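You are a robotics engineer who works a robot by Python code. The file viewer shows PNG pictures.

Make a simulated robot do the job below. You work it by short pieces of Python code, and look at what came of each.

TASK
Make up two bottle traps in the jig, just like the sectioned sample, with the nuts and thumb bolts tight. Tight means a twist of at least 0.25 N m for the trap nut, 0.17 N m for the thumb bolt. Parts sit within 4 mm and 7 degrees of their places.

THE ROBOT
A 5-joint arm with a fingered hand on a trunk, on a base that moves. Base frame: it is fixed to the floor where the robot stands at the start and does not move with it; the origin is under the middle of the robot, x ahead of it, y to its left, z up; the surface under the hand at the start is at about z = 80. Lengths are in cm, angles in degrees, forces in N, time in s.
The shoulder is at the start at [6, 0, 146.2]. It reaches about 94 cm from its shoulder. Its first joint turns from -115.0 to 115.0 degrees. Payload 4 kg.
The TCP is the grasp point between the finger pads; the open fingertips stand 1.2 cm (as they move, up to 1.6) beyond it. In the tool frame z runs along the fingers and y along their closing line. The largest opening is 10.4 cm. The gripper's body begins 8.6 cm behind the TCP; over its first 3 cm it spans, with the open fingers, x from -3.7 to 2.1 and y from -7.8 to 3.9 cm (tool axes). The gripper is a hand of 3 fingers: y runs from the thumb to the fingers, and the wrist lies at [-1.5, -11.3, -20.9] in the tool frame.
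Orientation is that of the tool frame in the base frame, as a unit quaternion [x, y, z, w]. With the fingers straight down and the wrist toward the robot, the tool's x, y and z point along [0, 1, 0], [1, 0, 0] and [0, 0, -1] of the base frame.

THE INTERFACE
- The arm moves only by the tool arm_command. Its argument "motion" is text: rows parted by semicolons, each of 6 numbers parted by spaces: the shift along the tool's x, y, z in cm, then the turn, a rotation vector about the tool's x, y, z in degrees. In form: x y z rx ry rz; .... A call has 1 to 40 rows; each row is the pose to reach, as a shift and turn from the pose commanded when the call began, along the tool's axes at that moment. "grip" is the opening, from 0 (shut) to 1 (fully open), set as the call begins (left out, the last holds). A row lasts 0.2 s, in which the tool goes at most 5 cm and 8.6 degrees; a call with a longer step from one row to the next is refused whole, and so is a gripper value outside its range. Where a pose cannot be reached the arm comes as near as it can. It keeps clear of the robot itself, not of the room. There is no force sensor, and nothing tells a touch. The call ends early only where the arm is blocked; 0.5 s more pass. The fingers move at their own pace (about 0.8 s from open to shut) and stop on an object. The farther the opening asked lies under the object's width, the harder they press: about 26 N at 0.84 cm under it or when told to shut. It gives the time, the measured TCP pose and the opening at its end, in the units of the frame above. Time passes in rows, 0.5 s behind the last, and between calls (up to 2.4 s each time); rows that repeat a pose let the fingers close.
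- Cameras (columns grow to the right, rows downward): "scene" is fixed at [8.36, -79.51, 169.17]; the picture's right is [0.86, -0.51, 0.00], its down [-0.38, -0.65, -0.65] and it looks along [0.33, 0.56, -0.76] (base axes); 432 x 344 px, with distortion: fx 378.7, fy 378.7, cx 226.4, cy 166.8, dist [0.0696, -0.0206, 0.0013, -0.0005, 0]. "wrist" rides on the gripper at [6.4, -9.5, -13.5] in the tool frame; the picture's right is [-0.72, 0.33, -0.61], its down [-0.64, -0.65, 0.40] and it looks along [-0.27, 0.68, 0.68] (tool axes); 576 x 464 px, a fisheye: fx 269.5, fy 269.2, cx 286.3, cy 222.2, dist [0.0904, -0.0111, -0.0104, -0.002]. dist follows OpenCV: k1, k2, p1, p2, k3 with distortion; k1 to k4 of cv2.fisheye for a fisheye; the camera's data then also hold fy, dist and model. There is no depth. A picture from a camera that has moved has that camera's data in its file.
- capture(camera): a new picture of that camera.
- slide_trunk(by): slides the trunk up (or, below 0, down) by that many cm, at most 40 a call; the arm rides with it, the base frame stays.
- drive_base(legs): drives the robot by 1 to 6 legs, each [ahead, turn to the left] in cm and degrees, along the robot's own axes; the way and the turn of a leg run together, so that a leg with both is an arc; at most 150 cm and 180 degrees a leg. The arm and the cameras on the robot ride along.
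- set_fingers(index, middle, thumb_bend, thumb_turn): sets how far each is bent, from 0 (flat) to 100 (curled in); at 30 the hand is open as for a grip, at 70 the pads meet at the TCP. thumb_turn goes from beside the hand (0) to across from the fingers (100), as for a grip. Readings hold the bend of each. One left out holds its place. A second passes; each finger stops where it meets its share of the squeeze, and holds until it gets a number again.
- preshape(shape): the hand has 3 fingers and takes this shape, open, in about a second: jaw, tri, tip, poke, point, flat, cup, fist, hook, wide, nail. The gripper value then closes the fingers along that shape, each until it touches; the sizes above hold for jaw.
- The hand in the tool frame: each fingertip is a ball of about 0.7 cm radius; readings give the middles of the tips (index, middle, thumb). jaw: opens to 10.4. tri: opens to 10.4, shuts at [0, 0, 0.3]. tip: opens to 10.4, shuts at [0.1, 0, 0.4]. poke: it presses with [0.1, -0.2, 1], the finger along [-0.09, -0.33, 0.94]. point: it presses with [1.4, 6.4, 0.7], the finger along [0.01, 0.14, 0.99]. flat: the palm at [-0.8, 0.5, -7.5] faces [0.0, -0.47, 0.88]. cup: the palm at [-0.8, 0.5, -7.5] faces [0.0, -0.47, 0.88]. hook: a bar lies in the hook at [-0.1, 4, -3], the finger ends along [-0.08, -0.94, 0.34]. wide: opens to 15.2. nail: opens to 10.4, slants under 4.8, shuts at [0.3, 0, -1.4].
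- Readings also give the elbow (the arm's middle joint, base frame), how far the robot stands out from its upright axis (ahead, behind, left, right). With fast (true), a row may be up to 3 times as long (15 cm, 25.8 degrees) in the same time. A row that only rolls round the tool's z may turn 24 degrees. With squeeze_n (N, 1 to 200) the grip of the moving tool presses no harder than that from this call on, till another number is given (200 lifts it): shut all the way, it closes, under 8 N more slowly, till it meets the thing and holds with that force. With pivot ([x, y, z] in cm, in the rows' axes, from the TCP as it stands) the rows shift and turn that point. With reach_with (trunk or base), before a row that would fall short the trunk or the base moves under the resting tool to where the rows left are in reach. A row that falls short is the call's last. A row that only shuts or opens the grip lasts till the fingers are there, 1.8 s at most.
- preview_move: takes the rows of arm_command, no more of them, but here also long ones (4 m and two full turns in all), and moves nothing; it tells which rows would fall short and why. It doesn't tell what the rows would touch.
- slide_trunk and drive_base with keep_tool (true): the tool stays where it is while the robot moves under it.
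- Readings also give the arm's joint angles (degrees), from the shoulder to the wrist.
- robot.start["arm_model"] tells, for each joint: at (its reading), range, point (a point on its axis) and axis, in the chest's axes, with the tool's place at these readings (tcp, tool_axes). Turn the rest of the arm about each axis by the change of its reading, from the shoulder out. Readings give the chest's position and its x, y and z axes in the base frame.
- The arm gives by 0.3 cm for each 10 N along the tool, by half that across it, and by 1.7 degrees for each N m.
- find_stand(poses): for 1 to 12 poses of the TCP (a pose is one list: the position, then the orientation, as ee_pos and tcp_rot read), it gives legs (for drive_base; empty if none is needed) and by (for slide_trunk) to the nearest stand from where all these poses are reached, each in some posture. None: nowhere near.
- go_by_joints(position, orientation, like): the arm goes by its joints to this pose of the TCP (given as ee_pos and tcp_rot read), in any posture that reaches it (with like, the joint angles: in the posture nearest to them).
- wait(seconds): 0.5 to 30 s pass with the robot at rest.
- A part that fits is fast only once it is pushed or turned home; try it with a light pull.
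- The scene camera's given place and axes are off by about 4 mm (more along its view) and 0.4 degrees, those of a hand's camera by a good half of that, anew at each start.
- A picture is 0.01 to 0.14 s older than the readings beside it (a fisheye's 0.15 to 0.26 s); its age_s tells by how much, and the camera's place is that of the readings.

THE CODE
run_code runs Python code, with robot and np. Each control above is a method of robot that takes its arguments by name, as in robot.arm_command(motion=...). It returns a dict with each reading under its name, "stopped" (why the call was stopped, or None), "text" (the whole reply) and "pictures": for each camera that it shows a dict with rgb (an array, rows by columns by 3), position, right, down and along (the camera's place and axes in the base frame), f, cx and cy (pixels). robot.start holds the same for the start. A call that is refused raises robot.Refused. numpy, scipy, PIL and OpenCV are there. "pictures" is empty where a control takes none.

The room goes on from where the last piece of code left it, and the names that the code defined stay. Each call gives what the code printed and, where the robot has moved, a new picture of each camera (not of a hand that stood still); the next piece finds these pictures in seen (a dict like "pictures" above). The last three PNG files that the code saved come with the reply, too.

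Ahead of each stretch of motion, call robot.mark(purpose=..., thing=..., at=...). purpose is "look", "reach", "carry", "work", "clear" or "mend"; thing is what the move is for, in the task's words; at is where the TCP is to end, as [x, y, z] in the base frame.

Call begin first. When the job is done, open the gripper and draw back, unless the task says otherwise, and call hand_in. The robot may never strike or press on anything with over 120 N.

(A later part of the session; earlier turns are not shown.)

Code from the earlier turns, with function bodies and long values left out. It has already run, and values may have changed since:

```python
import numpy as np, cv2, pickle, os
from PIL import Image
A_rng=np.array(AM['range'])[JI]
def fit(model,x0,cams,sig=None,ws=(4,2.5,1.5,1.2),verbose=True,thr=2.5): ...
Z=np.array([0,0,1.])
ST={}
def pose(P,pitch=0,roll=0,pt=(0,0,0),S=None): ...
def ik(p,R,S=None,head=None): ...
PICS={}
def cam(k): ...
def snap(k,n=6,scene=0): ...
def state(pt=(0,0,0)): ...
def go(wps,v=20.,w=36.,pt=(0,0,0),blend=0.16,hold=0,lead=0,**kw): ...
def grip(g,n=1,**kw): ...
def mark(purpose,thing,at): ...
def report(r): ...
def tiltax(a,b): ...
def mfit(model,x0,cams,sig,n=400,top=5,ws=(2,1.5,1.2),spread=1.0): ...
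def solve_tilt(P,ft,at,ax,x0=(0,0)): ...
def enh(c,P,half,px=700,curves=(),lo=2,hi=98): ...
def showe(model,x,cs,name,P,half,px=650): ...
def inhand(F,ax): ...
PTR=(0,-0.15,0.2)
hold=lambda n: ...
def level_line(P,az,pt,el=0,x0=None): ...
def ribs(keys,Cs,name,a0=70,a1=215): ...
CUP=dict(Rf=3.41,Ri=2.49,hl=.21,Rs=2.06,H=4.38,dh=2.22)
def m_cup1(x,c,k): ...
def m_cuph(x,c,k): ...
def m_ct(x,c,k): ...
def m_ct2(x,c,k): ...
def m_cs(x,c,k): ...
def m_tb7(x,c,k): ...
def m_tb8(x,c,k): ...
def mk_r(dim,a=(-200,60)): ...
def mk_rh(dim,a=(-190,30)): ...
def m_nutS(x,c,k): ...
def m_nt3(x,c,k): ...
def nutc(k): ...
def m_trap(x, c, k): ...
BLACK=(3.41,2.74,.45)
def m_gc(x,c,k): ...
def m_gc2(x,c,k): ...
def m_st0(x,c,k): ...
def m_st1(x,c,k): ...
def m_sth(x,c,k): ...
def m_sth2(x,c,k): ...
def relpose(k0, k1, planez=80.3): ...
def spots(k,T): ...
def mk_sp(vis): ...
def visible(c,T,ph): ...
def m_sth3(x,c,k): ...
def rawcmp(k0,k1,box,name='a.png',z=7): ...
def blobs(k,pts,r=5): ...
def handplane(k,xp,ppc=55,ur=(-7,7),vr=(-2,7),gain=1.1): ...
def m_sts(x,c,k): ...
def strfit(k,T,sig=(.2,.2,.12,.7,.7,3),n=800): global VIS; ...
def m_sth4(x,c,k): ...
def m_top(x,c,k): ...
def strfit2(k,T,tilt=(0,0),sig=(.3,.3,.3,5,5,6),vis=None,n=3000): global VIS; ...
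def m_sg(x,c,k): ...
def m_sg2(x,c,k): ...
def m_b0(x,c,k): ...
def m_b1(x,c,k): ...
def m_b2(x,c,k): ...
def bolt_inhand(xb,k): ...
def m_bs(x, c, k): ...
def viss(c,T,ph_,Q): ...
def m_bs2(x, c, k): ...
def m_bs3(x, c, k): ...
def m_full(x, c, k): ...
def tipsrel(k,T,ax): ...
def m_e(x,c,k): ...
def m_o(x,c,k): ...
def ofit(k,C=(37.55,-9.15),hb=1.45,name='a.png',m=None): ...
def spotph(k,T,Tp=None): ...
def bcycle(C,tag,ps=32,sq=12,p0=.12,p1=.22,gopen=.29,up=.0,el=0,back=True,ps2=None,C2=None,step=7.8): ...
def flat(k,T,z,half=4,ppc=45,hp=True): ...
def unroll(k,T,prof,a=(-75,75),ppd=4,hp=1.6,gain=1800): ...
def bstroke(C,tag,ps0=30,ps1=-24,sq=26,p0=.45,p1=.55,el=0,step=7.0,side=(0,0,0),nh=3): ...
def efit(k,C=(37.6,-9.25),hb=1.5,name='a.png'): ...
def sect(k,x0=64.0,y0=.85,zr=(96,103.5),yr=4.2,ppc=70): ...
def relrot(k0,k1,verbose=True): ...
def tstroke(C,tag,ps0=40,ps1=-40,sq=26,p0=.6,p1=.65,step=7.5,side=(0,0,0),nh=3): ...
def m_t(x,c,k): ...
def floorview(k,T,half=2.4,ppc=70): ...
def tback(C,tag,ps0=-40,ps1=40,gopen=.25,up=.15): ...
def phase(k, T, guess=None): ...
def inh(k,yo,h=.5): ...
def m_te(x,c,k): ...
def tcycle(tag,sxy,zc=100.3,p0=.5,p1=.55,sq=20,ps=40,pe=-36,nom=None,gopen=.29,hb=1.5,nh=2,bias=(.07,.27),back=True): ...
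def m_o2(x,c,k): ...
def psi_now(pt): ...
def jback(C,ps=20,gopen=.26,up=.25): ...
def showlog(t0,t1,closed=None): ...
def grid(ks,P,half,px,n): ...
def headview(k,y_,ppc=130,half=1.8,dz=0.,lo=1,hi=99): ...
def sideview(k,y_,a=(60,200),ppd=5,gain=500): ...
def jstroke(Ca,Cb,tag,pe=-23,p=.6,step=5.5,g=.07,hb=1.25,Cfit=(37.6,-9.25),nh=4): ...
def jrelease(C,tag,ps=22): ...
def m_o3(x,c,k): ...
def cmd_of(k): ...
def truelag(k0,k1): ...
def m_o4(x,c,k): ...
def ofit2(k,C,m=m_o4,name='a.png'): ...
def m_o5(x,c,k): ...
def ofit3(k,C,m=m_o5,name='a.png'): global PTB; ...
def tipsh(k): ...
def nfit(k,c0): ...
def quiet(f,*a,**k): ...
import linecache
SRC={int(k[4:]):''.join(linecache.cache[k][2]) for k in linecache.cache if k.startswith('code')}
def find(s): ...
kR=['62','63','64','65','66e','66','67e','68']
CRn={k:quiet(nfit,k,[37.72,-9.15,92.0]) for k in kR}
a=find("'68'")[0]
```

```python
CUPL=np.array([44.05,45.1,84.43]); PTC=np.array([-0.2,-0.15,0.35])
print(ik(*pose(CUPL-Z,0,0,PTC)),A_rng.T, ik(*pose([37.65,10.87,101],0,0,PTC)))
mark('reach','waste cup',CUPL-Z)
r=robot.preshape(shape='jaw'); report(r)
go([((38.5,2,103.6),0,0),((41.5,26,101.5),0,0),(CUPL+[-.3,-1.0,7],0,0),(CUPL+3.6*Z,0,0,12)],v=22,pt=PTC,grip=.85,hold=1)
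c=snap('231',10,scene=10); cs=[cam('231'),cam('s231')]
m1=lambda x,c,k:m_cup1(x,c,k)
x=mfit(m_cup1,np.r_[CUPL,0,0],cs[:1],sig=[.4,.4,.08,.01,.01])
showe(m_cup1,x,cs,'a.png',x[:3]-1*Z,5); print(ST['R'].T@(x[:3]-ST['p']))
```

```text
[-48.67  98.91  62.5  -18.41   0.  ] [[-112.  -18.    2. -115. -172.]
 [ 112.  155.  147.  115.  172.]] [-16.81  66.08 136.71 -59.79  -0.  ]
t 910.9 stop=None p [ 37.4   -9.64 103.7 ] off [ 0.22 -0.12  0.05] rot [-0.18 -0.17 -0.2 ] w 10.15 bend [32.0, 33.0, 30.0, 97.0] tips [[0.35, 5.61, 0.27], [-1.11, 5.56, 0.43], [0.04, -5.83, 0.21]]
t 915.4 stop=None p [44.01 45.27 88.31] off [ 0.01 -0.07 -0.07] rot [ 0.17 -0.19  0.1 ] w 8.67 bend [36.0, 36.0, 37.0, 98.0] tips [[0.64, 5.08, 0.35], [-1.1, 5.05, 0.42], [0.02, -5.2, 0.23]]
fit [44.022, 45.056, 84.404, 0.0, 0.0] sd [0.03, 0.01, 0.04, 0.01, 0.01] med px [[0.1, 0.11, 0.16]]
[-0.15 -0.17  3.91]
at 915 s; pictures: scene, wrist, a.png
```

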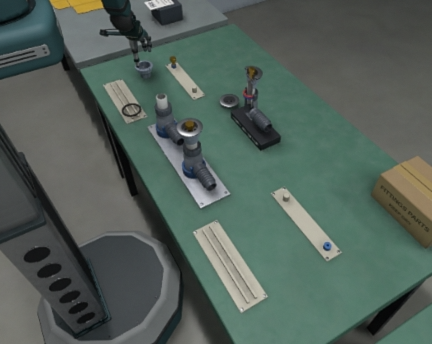

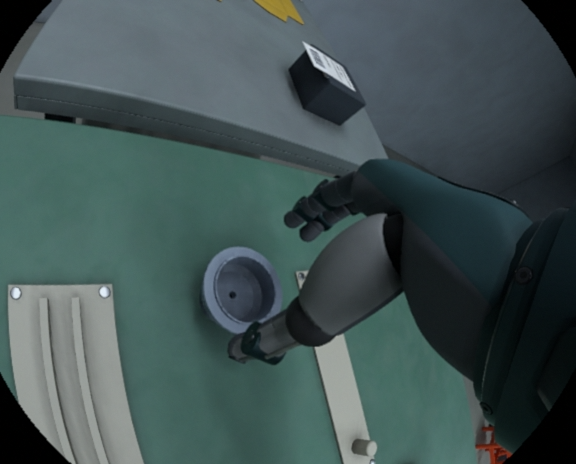

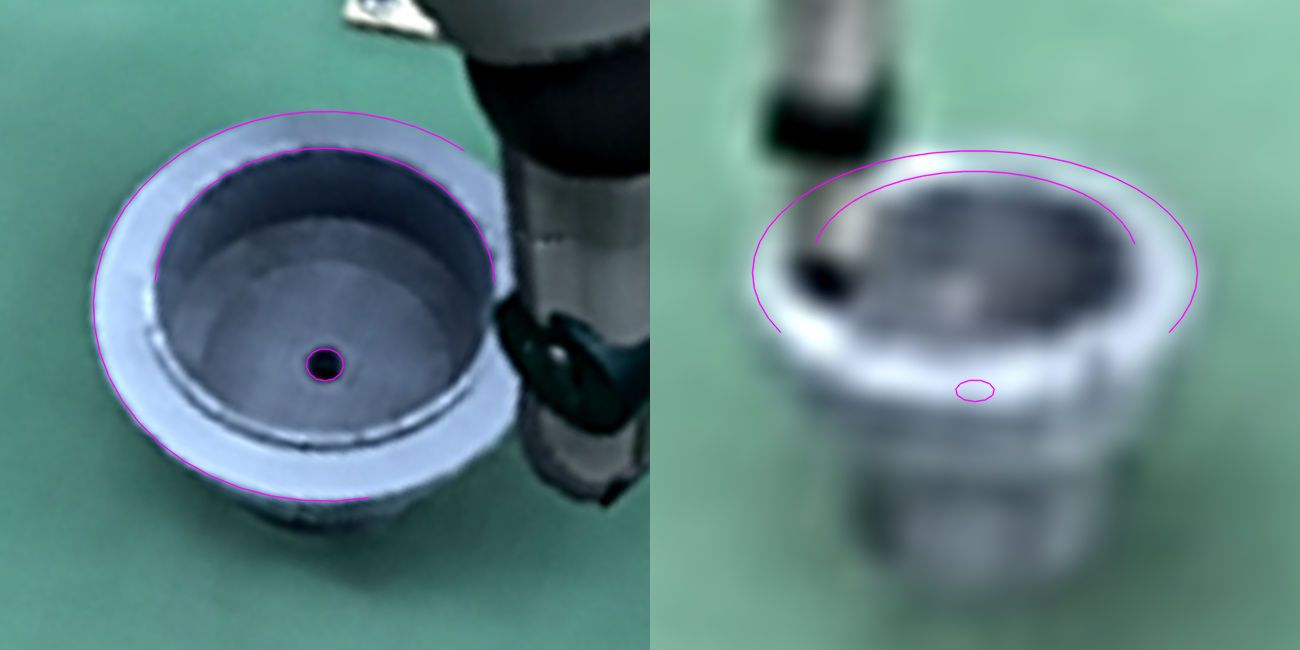

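```python
CUPL=x[:3].copy(); G=CUPL+[0,.03,-.98]
mark('reach','waste cup',G)
go([(G+1.5*Z,0,0),(G,0,0,6)],v=12,pt=PTC,grip=.8)
grip(0,n=3,squeeze_n=14)
c=snap('232',10,scene=10); cs=[cam('232')]
x=mfit(m_cuph,np.r_[CUPL+[0,0,.1],0,0,0,0],cs,sig=[.5,.5,.3,8,8,.01,.01],n=2000,top=8)
showe(m_cuph,x,[cam('232'),cam('s232')],'a.png',x[:3]-Z,5,700)
ax=tiltax(x[3],x[4]); print(inhand(x[:3],ax), ST['R'].T@(x[:3]-ST['p']))
```

```text
t 917.3 stop=None p [44.04 45.34 83.86] off [0.07 0.01 0.09] rot [ 0.17 -0.19  0.11] w 8.46 bend [38.0, 38.0, 37.0, 98.0] tips [[0.63, 4.92, 0.37], [-1.1, 4.93, 0.44], [0.05, -5.07, 0.31]]
t 919.4 stop=None p [44.05 45.34 83.86] off [0.08 0.01 0.09] rot [ 0.17 -0.19  0.11] w 5.12 bend [51.0, 52.0, 50.0, 100.0] tips [[0.56, 3.19, 0.39], [-1.24, 2.99, 0.42], [-0.07, -3.51, 0.3]]
fit [44.231, 45.09, 84.871, 7.29, -1.213, 0.0, 0.0] sd [0.04, 0.02, 0.05, 0.24, 0.41, 0.01, 0.01] med px [[0.19, 0.12, 0.2, 0.18, 0.13]]
(array([-0.35, -0.01, -1.1 ]), array([-0.11,  0.07, -0.99])) [-0.3  -0.06 -1.01]
at 919 s; pictures: scene, wrist, a.png
```

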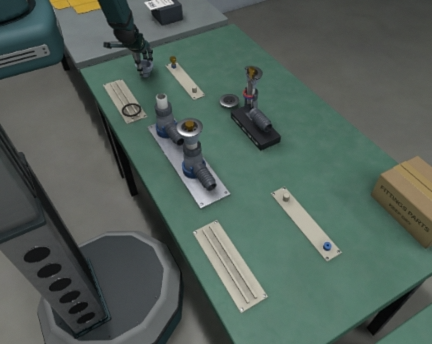

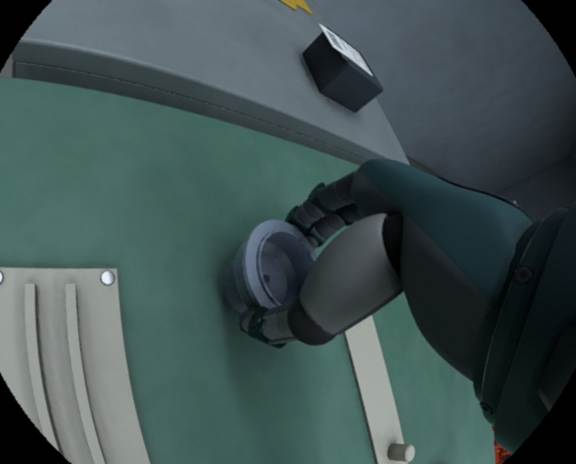

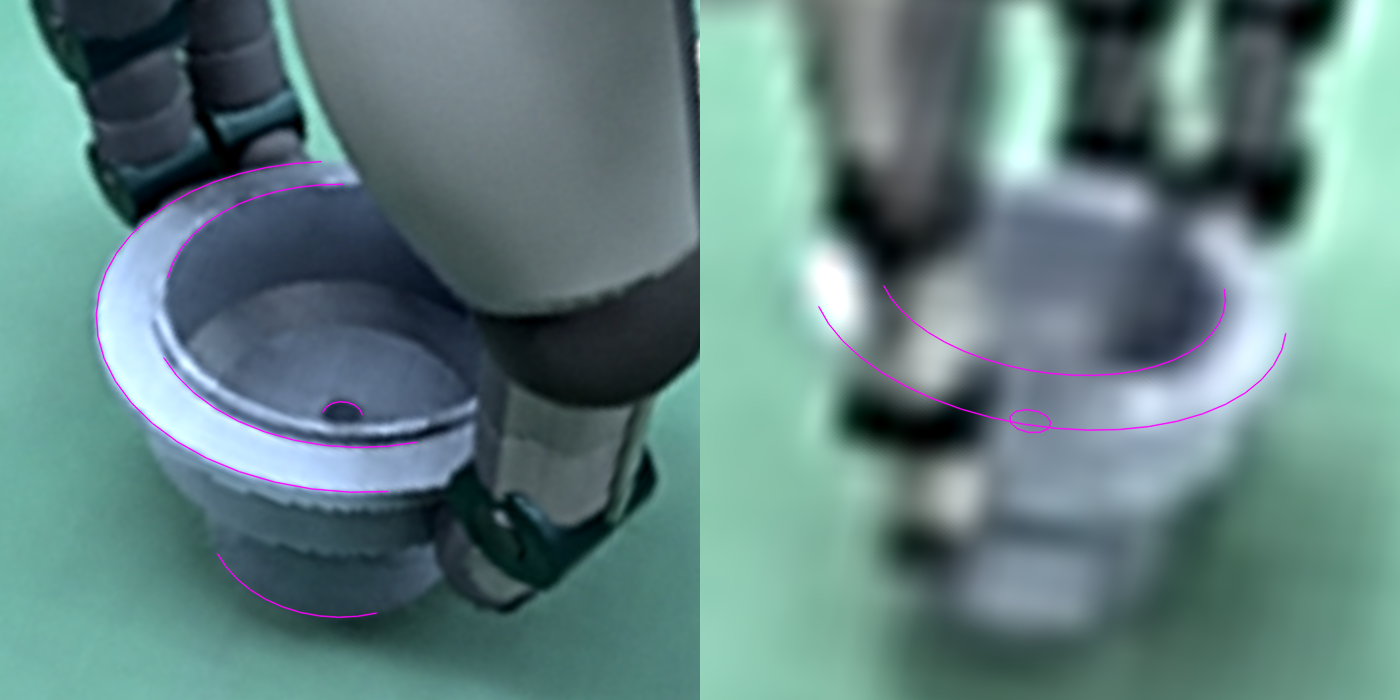

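```python
ft=ST['R'].T@(x[:3]-ST['p']); at=ST['R'].T@ax; fb=ft-CUP['H']*at
TLt=np.array([37.65,10.87,95.62]); H=TLt+[0,0,.9]
mark('carry','waste cup',H+3.4*Z)
v=solve_tilt(H,fb,at,Z); print(v,state(fb)); s=state(fb)
go([(s[:3]+[-.3,-1,5],0,0),((40.5,27,96.5),*v),(H+[0,2,.9],*v,14),(H,*v,6)],v=22,pt=fb,hold=1)
c=snap('233',12,scene=12); cs=[cam('233'),cam('s233')]
x=mfit(m_ct,np.r_[H+[0,0,-.1],0,0,TLt,0,0],cs,sig=[.3,.3,.3,3,3,.2,.2,.08,.15,.15],n=1000)
showe(m_ct,x,cs,'a.png',TLt+Z,6,700); print(x[:3]-x[5:8], ST['R'].T@(x[:3]-ST['p']),fb)
```

```text
[-4.57 -9.51] [43.59 45.16 80.44  0.   -0.  ]
t 923.2 stop=None p [37.93 10.92 99.86] off [ 0.23 -0.18 -0.01] rot [-0.05 -0.68  0.19] w 5.01 bend [52.0, 53.0, 50.0, 100.0] tips [[0.64, 3.12, 0.26], [-1.24, 2.99, 0.42], [-0.07, -3.51, 0.3]]
fit [37.982, 10.865, 96.735, 0.075, -2.481, 37.893, 10.79, 95.744, -0.185, -0.105] sd [0.05, 0.02, 0.04, 0.24, 0.33, 0.03, 0.01, 0.06, 0.05, 0.06] med px [[0.17, 0.07, 0.21, 0.19, 0.16, 0.23, 0.23, 0.16, 0.16], [0.13, 0.15, 0.34, 0.61, 0.18, 0.14]]
[0.09 0.08 0.99] [ 0.29 -0.23  3.1 ] [ 0.18 -0.38  3.33]
at 923 s; pictures: scene, wrist, a.png
```

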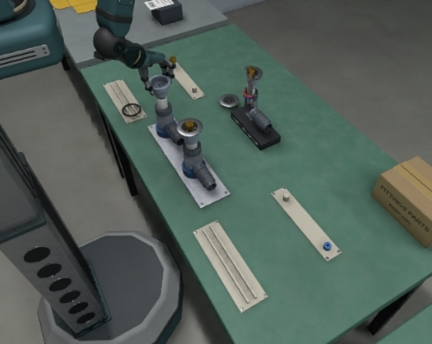

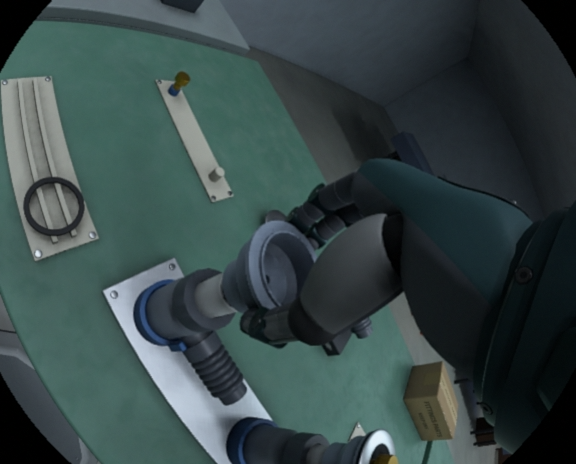

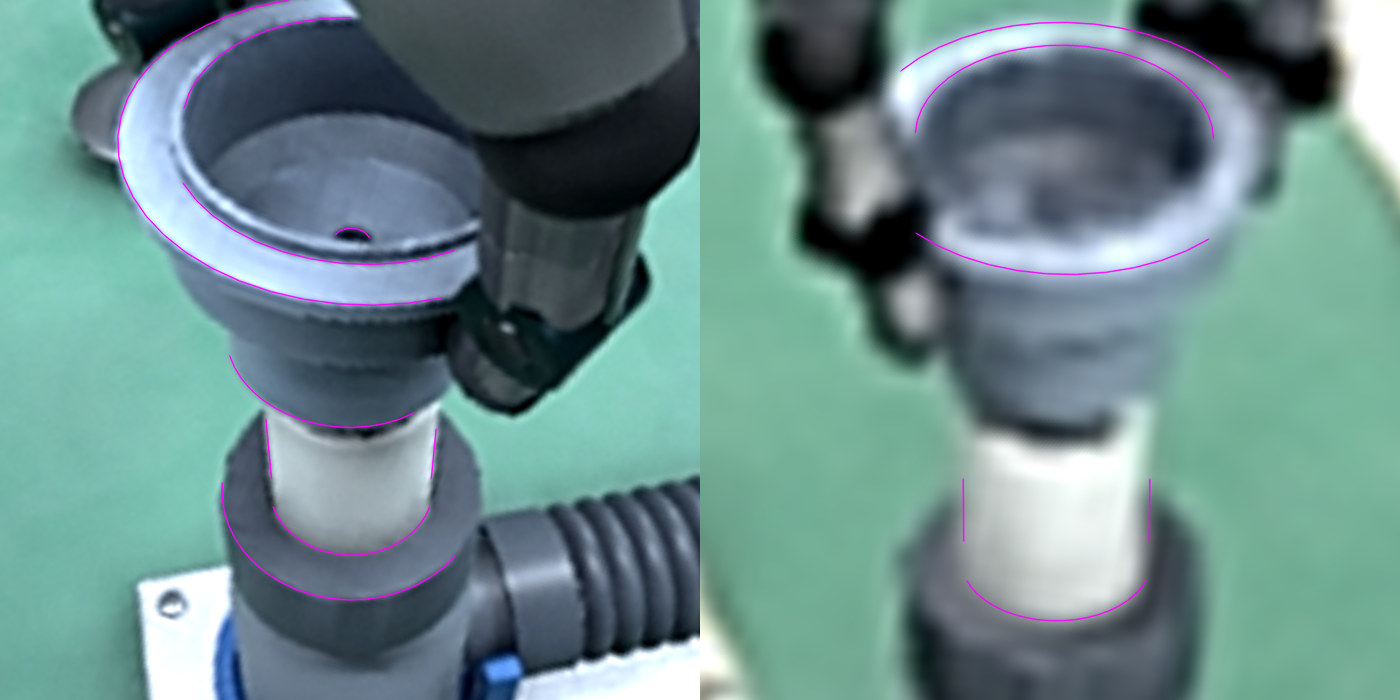

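```python
ax=tiltax(x[3],x[4]); fb,at=inhand(x[:3],ax); T=x[5:8].copy()
v=solve_tilt(T,fb,at,Z,v); print(v)
mark('carry','waste cup',T+2.6*Z)
go([(T+.35*Z,*v,4),(T-.7*Z,*v,3)],pt=fb,w=15,hold=1)
c=snap('234',12,scene=12); cs=[cam('234'),cam('s234')]
x=mfit(m_ct2,np.r_[T-.7*Z,0,0,T,-.15,-.09],cs,sig=[.3,.3,.4,3,3,.2,.2,.08,.15,.15],n=800)
showe(m_ct2,x,cs,'a.png',TLt+Z,6,700); print(x[:3]-x[5:8], ST['R'].T@(x[:3]-ST['p']))
```

```text
[ -3.95 -13.15]
t 924.9 stop=None p [37.72 11.02 98.23] off [ 0.14 -0.12  0.07] rot [-0.   -0.35 -0.06] w 5.01 bend [52.0, 53.0, 50.0, 100.0] tips [[0.59, 3.07, 0.42], [-1.04, 3.01, 0.35], [-0.07, -3.51, 0.3]]
fit [37.744, 10.886, 94.899, 0.666, -0.258, 37.601, 10.867, 95.698, -0.048, -0.109] sd [0.04, 0.02, 0.04, 0.22, 0.31, 0.04, 0.02, 0.06, 0.06, 0.06] med px [[0.12, 0.14, 0.31, 0.09, 0.13, 0.2, 0.19], [0.24, 0.05, 0.12, 0.19]]
[ 0.14  0.02 -0.8 ] [ 0.38 -0.24  3.3 ]
at 925 s; pictures: scene, wrist, a.png
```

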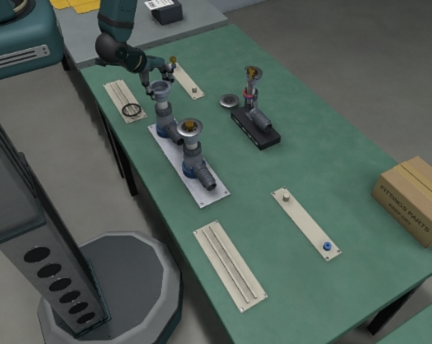

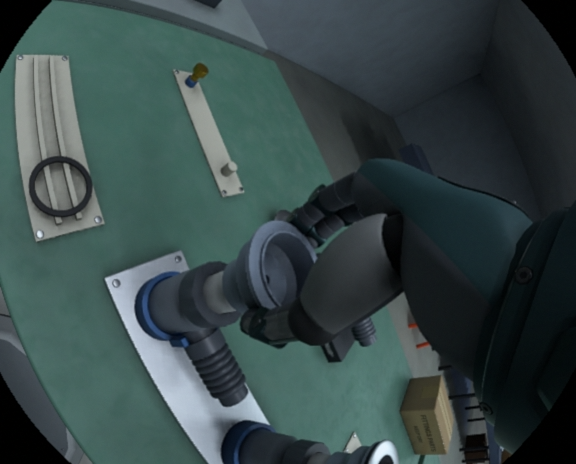

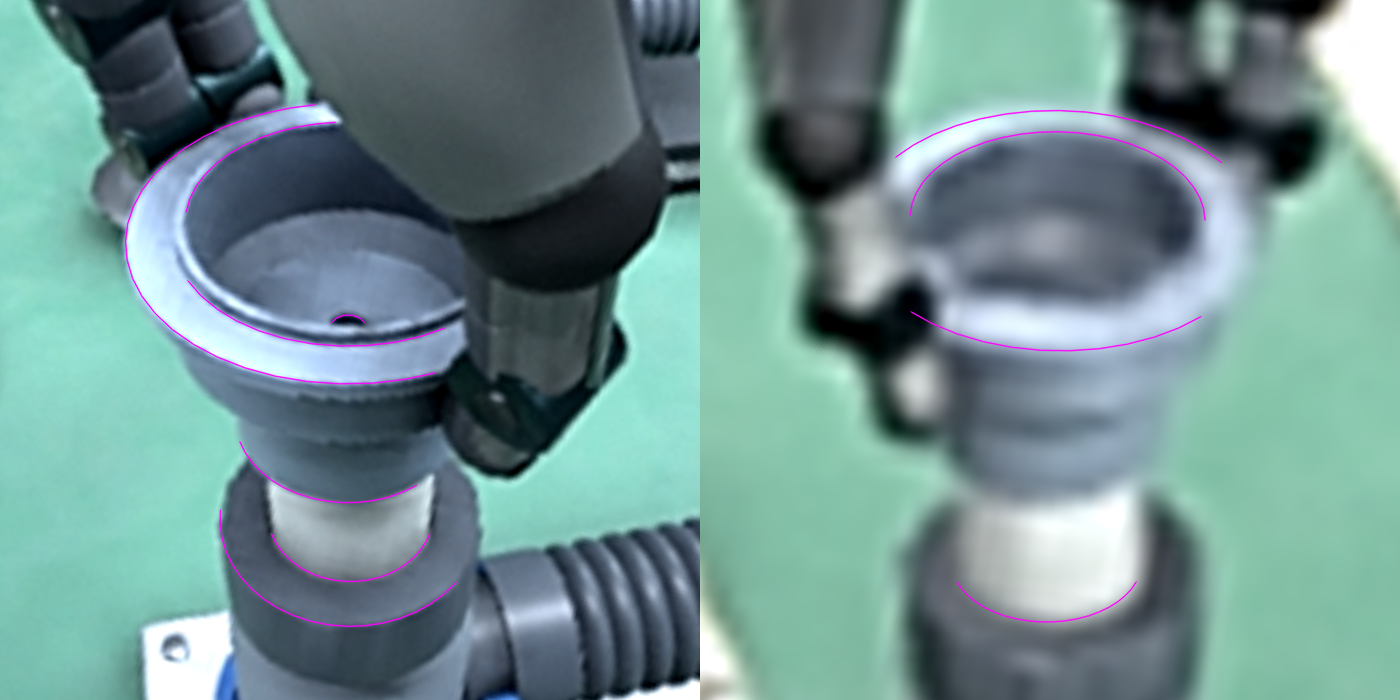

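```python
mark('work','waste cup',T+1.4*Z)
go([(T+[-.05,0,-2.3],*v,2.)],pt=fb,w=15,lead=1,hold=1,grip=0,squeeze_n=24)
c=snap('235',12,scene=12); cs=[cam('235'),cam('s235')]
x=mfit(m_ct2,np.r_[T[0]-.15,T[1],T[2]-1.45,0,0,T[0]-.2,T[1],T[2]-.08,-.05,-.09],cs,sig=[.3,.3,.3,3,3,.2,.2,.08,.15,.15],n=800)
showe(m_ct2,x,cs,'a.png',TLt+Z,6,700); print(x[:3]-x[5:8], ST['R'].T@(x[:3]-ST['p']))
for k in ('s234','s235'): fit(m_cs,[37.6,10.78,95.65,3.6 if k=='s234' else 2.9],[cam(k)],sig=[.2,.2,.001,.3],ws=(2,1.5,1.2))
```

```text
t 927.0 stop=None p [37.72 11.12 97.38] off [ 0.19 -0.02  0.82] rot [ 0.18 -0.72 -0.16] w 4.78 bend [53.0, 53.0, 52.0, 100.0] tips [[0.72, 3.05, 0.39], [-1.07, 3.02, 0.24], [-0.08, -3.43, 0.28]]
fit [37.694, 10.818, 94.163, 0.41, -0.3, 37.678, 10.81, 95.664, -0.039, -0.063] sd [0.05, 0.02, 0.04, 0.21, 0.3, 0.04, 0.02, 0.06, 0.06, 0.06] med px [[0.11, 0.19, 0.24, 0.11, 0.43, 0.53, 0.13], [0.26, 0.1, 0.18, 0.14]]
[ 0.02  0.01 -1.5 ] [ 0.24 -0.38  3.2 ]
fit [37.711, 10.826, 95.65, 3.576] sd [0.06, 0.07, 0.0, 0.07] med px [[0.32, 0.08, 0.15, 0.08]]
fit [37.681, 10.791, 95.65, 2.844] sd [0.06, 0.07, 0.0, 0.07] med px [[0.28, 0.08, 0.15, 0.13]]
at 927 s; pictures: scene, wrist, a.png
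```

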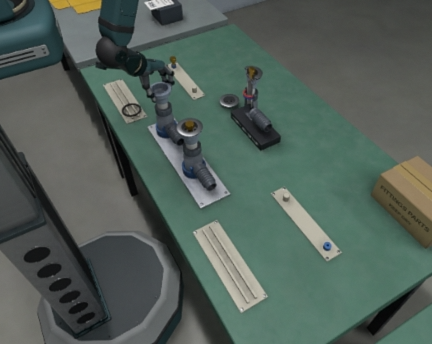

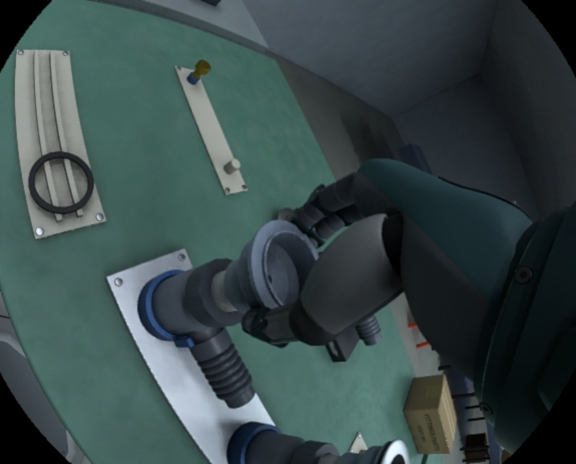

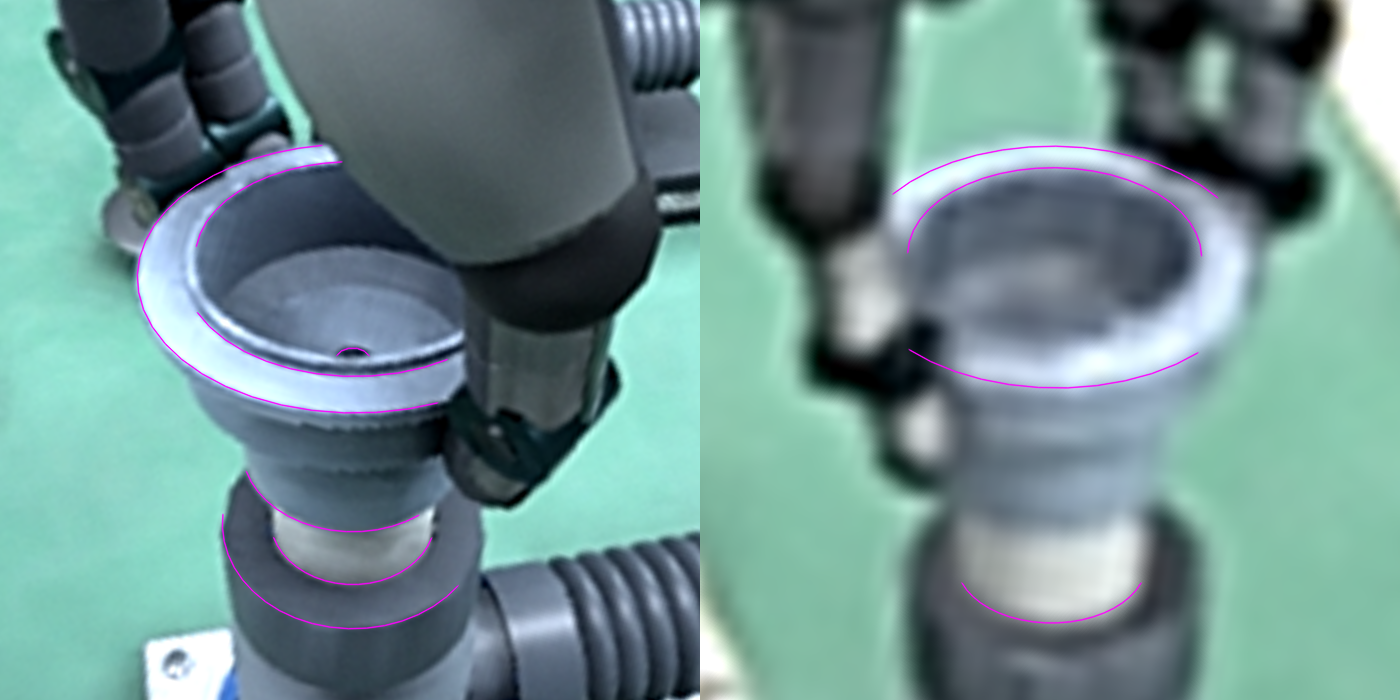

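```python
for i in list(range(169,174)): print('-----',i); print(SRC[i])
print(ik(*pose([31.2,26.72,81.45],0,0,PTR)))
```

```text
----- 169
BLACK=(3.41,2.74,.45); PK=np.array([31.15,-32.88,81.3])
robot.preshape(shape='tip')
v=level_line(PK,-42,PTR); print(v)
mark('reach','black gasket',PK)
go([((36.5,2,101.3),0,0),((34.5,-15,101.3),*v*.5),((31.6,-30,90),*v),(PK+2.4*Z,*v,14)],pt=PTR,v=23,grip=.84)
c=snap('131',10,scene=10); cs=[cam('131')]
x=mfit(mk_r(BLACK,(-220,20)),PK,cs[:1],sig=[.3,.3,.03],n=200)
showe(mk_r(BLACK,(-220,20)),x,cs,'a.png',PK,6,800)
----- 170
G=np.array([31.15,-32.98,81.45]); v=level_line(G,-42,PTR)
go([(G,*v,5)],pt=PTR,grip=.76)
grip(0,n=5,squeeze_n=5)
c=snap('132',10); cs=[cam('132')]
x=fit(mk_rh(BLACK,(-190,10)),np.r_[G-.1*Z,0,0],cs,sig=[.3,.3,.2,4,4]); showe(mk_rh(BLACK,(-190,10)),x,cs,'a.png',G,6,700); print(ST['R'].T@(x[:3]-ST['p']))
----- 171
fr=ST['R'].T@(x[:3]-ST['p']); FR=np.array([37.63,-9.11,98.6])
mark('carry','black gasket',FR+.5*Z)
go([(G+3*Z,*v,12),((33,-25,97),*v),((36,-14,100.7),*v),(FR+[-.3,-1,1.7],*v),(FR+1.2*Z,*v,6)],pt=fr,v=20)
c=snap('133',12,scene=12); cs=[cam('133'),cam('s133')]
----- 172
----- 173
H=FR+1.2*Z+[.11,.05,0]
go([(H-.45*Z,*v,2),(H-1.0*Z,*v,1.5)],pt=fr)
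c=snap('134',12,scene=12); cs=[cam('134'),cam('s134')]
[-44.34  98.64  99.46 -55.1   -0.  ]
at 927 s; pictures: none, as the robot has not moved
```

```python
s=state(PTC); print(s)
mark('clear','waste cup',[37.2,12,101.8])
go([(T+[-.05,0,-1.6],*v,3.)],pt=fb,blend=.1)
s=state(PTC)
go([(s[:3]+[0,0,3.0],*s[3:],9),((37.2,12.5,101.6),s[3]*.5,s[4]*.5)],pt=PTC,v=12,lead=2,grip=.86)
r=robot.preshape(shape='tip'); report(r)
PK=np.array([31.2,26.72,81.33]); vg=level_line(PK,40,PTR); print(vg)
mark('reach','black gasket',PK)
go([((34.3,21,100),*vg*.5),((31.6,26,91),*vg),(PK+2.4*Z,*vg,14)],pt=PTR,v=22,grip=.84,hold=1)
c=snap('236',10,scene=12); cs=[cam('236')]
x=mfit(mk_r(BLACK,(-220,20)),PK,cs[:1],sig=[.3,.3,.03],n=200)
showe(mk_r(BLACK,(-220,20)),x,cs,'a.png',PK,6,800); print(ST['R'].T@(x[:3]-ST['p']))
xc=fit(m_cs,[37.65,10.8,95.65,2.9],[cam('s236')],sig=[.2,.2,.001,.3],ws=(2,1.5,1.2))
Image.fromarray(enh(cam('s236'),[37.6,0,92],16,900)[1]).save('b.png')
```

```text
[ 37.54  10.86  96.24  -3.95 -13.17]
t 928.1 stop=None p [37.69 11.16 97.5 ] off [0.16 0.02 0.24] rot [ 0.19 -0.47 -0.04] w 4.72 bend [52.0, 53.0, 53.0, 100.0] tips [[0.72, 3.05, 0.39], [-1.03, 3.02, 0.45], [0.06, -3.39, 0.26]]
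t 930.8 stop=None p [ 37.22  12.63 101.97] off [-0.01 -0.13  0.03] rot [-0.04 -0.29 -0.18] w 9.01 bend [35.0, 36.0, 35.0, 98.0] tips [[0.55, 5.18, 0.37], [-1.12, 5.17, 0.4], [0.0, -5.36, 0.28]]
t 931.7 stop=None p [ 37.23  12.67 101.95] off [ 0.   -0.09  0.01] rot [ 0.05 -0.35 -0.01] w 10.42 bend [30.0, 91.0, 30.0, 97.0] tips [[0.1, 5.86, 0.16], [-0.96, -0.32, -4.45], [0.07, -5.96, 0.16]]
[-0.1   4.83]
t 934.3 stop=None p [31.47 26.72 83.95] off [ 0.15 -0.09  0.02] rot [-0.02 -0.11 -0.21] w 8.78 bend [36.0, 93.0, 36.0, 98.0] tips [[0.02, 5.0, 0.44], [-0.88, -0.42, -4.71], [0.05, -5.12, 0.27]]
fit [31.111, 26.728, 81.354] sd [0.02, 0.01, 0.03] med px [[0.15, 0.2]]
[ 0.11 -0.27  2.6 ]
fit [37.648, 10.831, 95.65, 2.85] sd [0.05, 0.07, 0.0, 0.07] med px [[0.26, 0.06, 0.12, 0.14]]
at 934 s; pictures: scene, wrist, a.png, b.png
```

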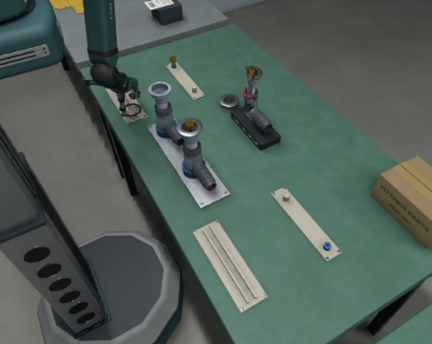

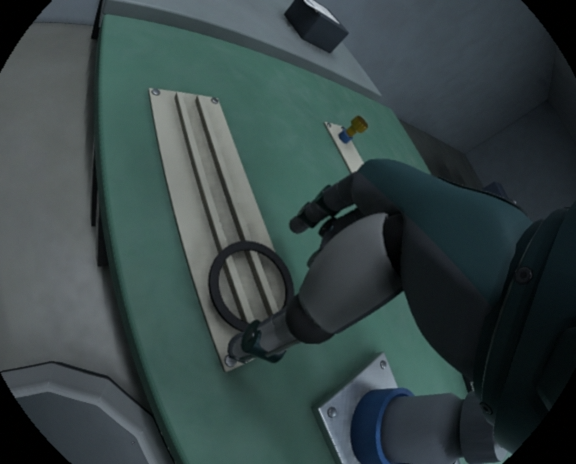

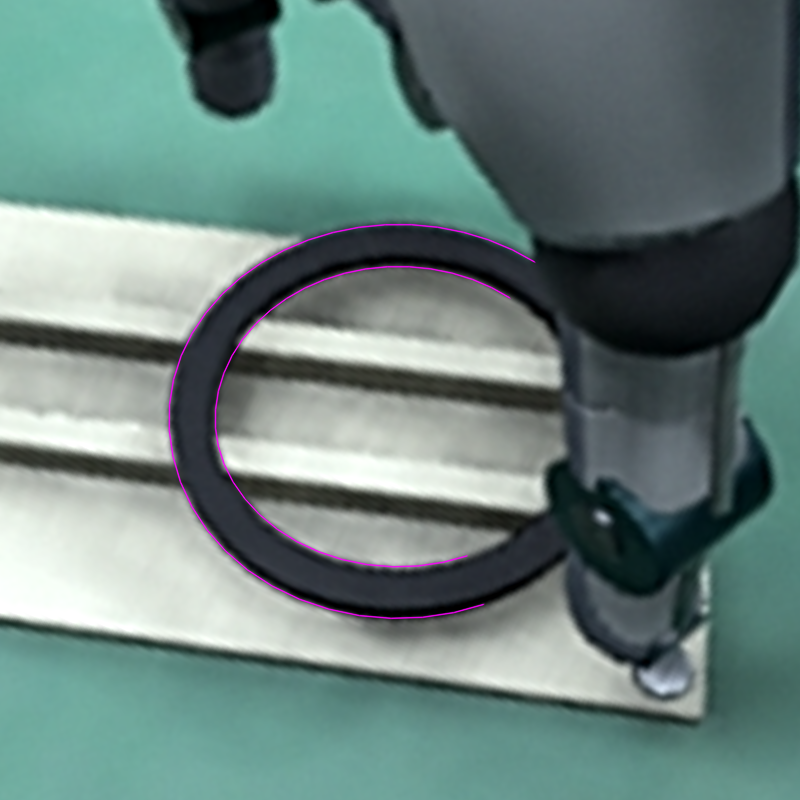

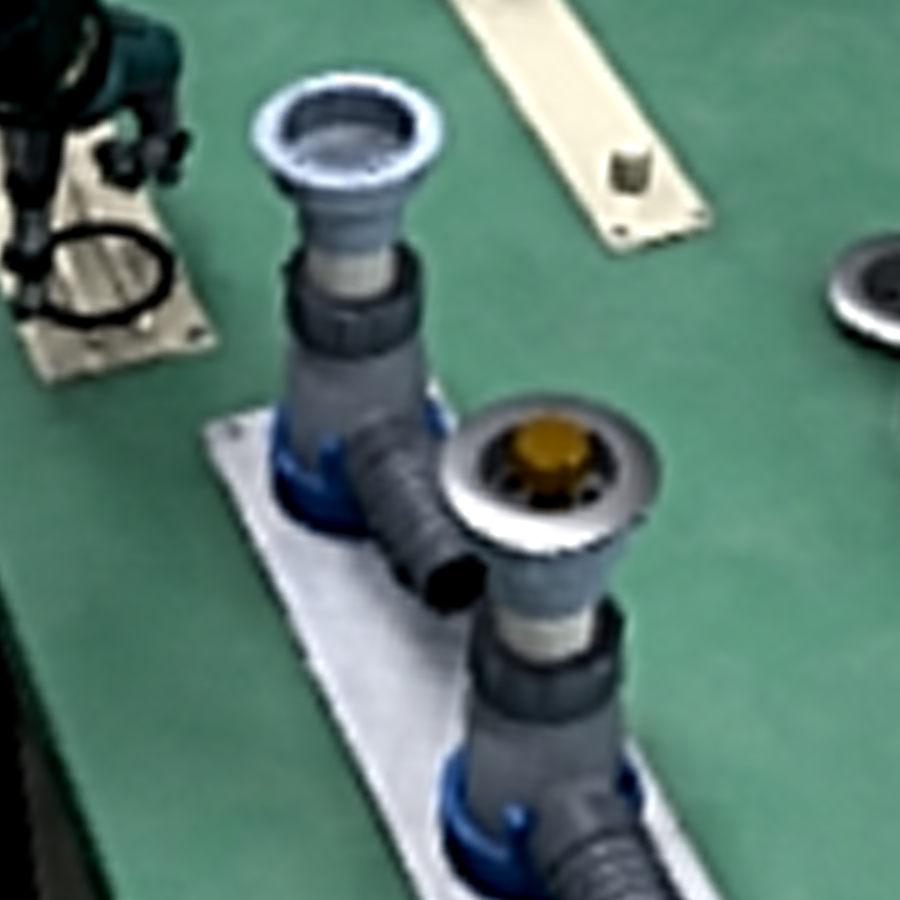

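```python
d=ST['R']@np.array([.06,-.15,0]); G=np.r_[PK[:2]+d[:2],81.45]; vg=level_line(G,40,PTR)
go([(G,*vg,5)],pt=PTR,grip=.76)
grip(0,n=5,squeeze_n=5)
c=snap('237',10); cs=[cam('237')]
x=mfit(mk_rh(BLACK,(-190,10)),np.r_[G-.1*Z,0,0],cs,sig=[.3,.3,.2,4,4]); showe(mk_rh(BLACK,(-190,10)),x,cs,'a.png',G,6,700); print(ST['R'].T@(x[:3]-ST['p']))
```

```text
t 936.8 stop=None p [31.26 26.76 81.72] off [0.09 0.   0.07] rot [ 0.02 -0.21 -0.06] w 8.00 bend [39.0, 93.0, 39.0, 99.0] tips [[-0.02, 4.61, 0.38], [-0.88, -0.42, -4.71], [-0.02, -4.72, 0.29]]
t 938.9 stop=None p [31.25 26.75 81.71] off [ 0.08 -0.01  0.06] rot [ 0.02 -0.21 -0.06] w 6.26 bend [47.0, 99.0, 44.0, 100.0] tips [[0.03, 3.64, 0.37], [-0.89, -0.33, -5.57], [0.04, -4.09, 0.25]]
fit [31.153, 26.712, 81.401, -0.324, -0.087] sd [0.09, 0.04, 0.13, 0.7, 0.71] med px [[0.12, 0.14]]
[ 0.02 -0.1   0.31]
at 939 s; pictures: scene, wrist, a.png
```

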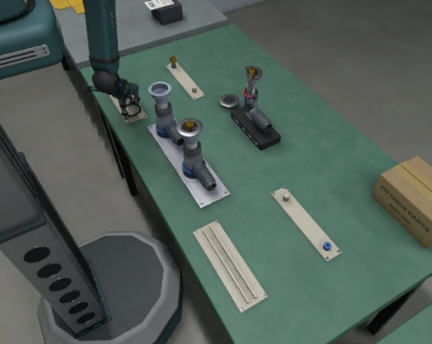

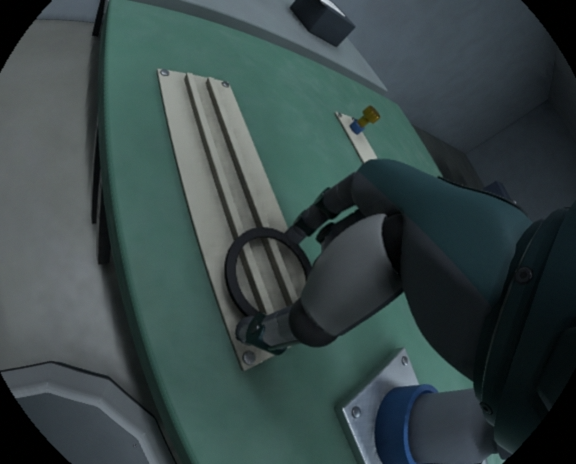

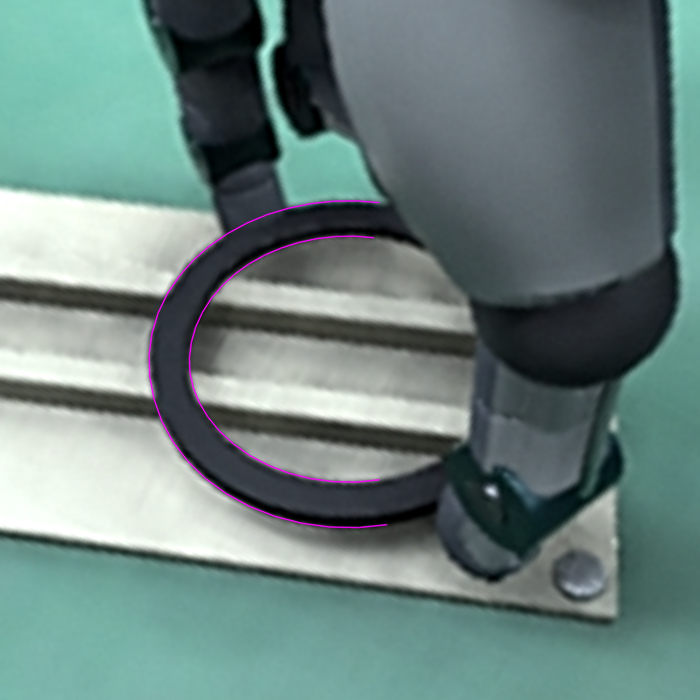

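```python
fr=ST['R'].T@(x[:3]-ST['p']); FL=np.array([37.66,10.88,98.55])
mark('carry','black gasket',FL+.5*Z)
go([(G+3*Z,*vg,12),((32.5,24,97),*vg),((35.8,16,100.8),*vg),(FL+[-.3,1,1.7],*vg),(FL+1.2*Z,*vg,6)],pt=fr,v=20,hold=1)
c=snap('238',12,scene=12); cs=[cam('238'),cam('s238')]
x=mfit(m_gc,np.r_[FL+1.22*Z,0,0,FL,0,-.08],cs,sig=[.2,.2,.15,3,3,.2,.2,.06,.15,.15],n=1200); print(x[:3]-x[5:8])
showe(m_gc,x,cs,'a.png',FL,5.5,800)
```

```text
t 941.9 stop=None p [ 37.87  10.9  100.  ] off [ 0.11  0.03 -0.06] rot [ 0.16 -0.46  0.17] w 6.26 bend [47.0, 100.0, 44.0, 100.0] tips [[0.03, 3.64, 0.37], [-0.87, -0.19, -5.71], [-0.14, -4.09, 0.3]]
fit [37.796, 10.781, 99.812, -1.303, 0.48, 37.724, 10.839, 98.578, -0.06, -0.066] sd [0.04, 0.01, 0.05, 0.39, 0.48, 0.03, 0.02, 0.04, 0.05, 0.06] med px [[0.14, 0.14, 0.14, 0.16, 0.17], [0.09, 0.13, 0.19, 0.15, 0.13, 0.13]]
[ 0.07 -0.06  1.23]
at 942 s; pictures: scene, wrist, a.png
```

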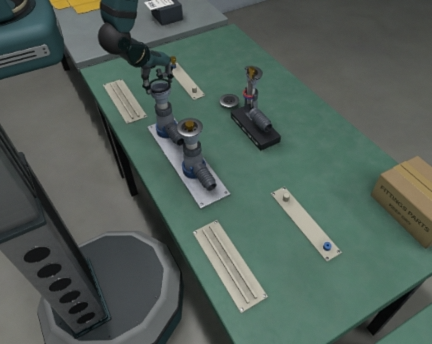

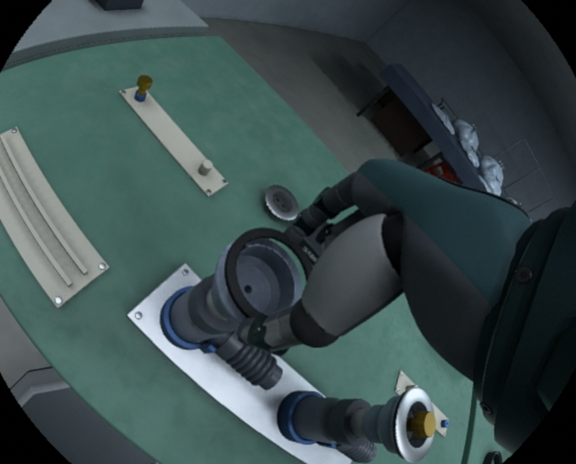

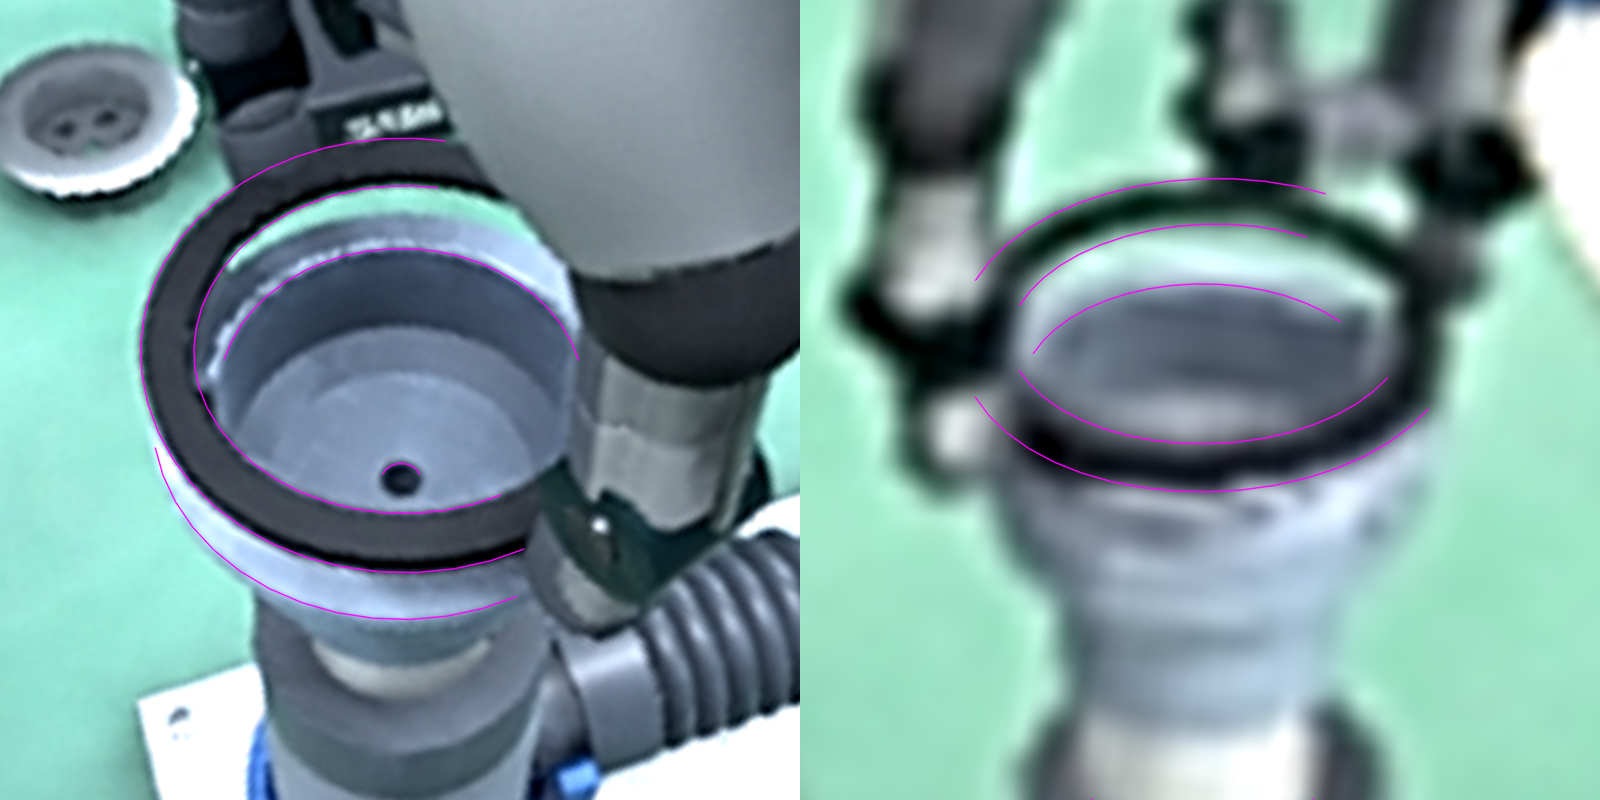

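```python
H=FL+1.2*Z+[-.07,.06,0]
go([(H-.45*Z,*vg,2),(H-1.08*Z,*vg,1.5)],pt=fr,hold=1)
c=snap('239',12,scene=12); cs=[cam('239'),cam('s239')]
x=mfit(m_gc2,np.r_[FL+[.05,-.03,.27],0,0,FL+[.05,-.03,.02],0,-.08],cs,sig=[.15,.15,.1,2,2,.15,.15,.07,.1,.1],n=800); print(x[:3]-x[5:8])
showe(m_gc2,x,cs,'a.png',FL,5.5,700)
```

```text
t 943.6 stop=None p [37.88 10.9  99.13] off [ 0.19 -0.03  0.15] rot [ 0.16 -0.46  0.02] w 6.18 bend [47.0, 100.0, 45.0, 100.0] tips [[0.03, 3.64, 0.37], [-0.87, -0.19, -5.71], [0.13, -4.11, 0.35]]
fit [37.476, 10.839, 98.817, 0.284, -0.314, 37.634, 10.889, 98.574, 0.088, -0.031] sd [0.04, 0.01, 0.05, 0.38, 0.5, 0.04, 0.02, 0.04, 0.05, 0.06] med px [[0.19, 0.19, 0.17, 1.38, 0.73], [0.21, 0.11, 0.21, 0.3, 0.06]]
[-0.16 -0.05  0.24]
at 944 s; pictures: scene, wrist, a.png
```

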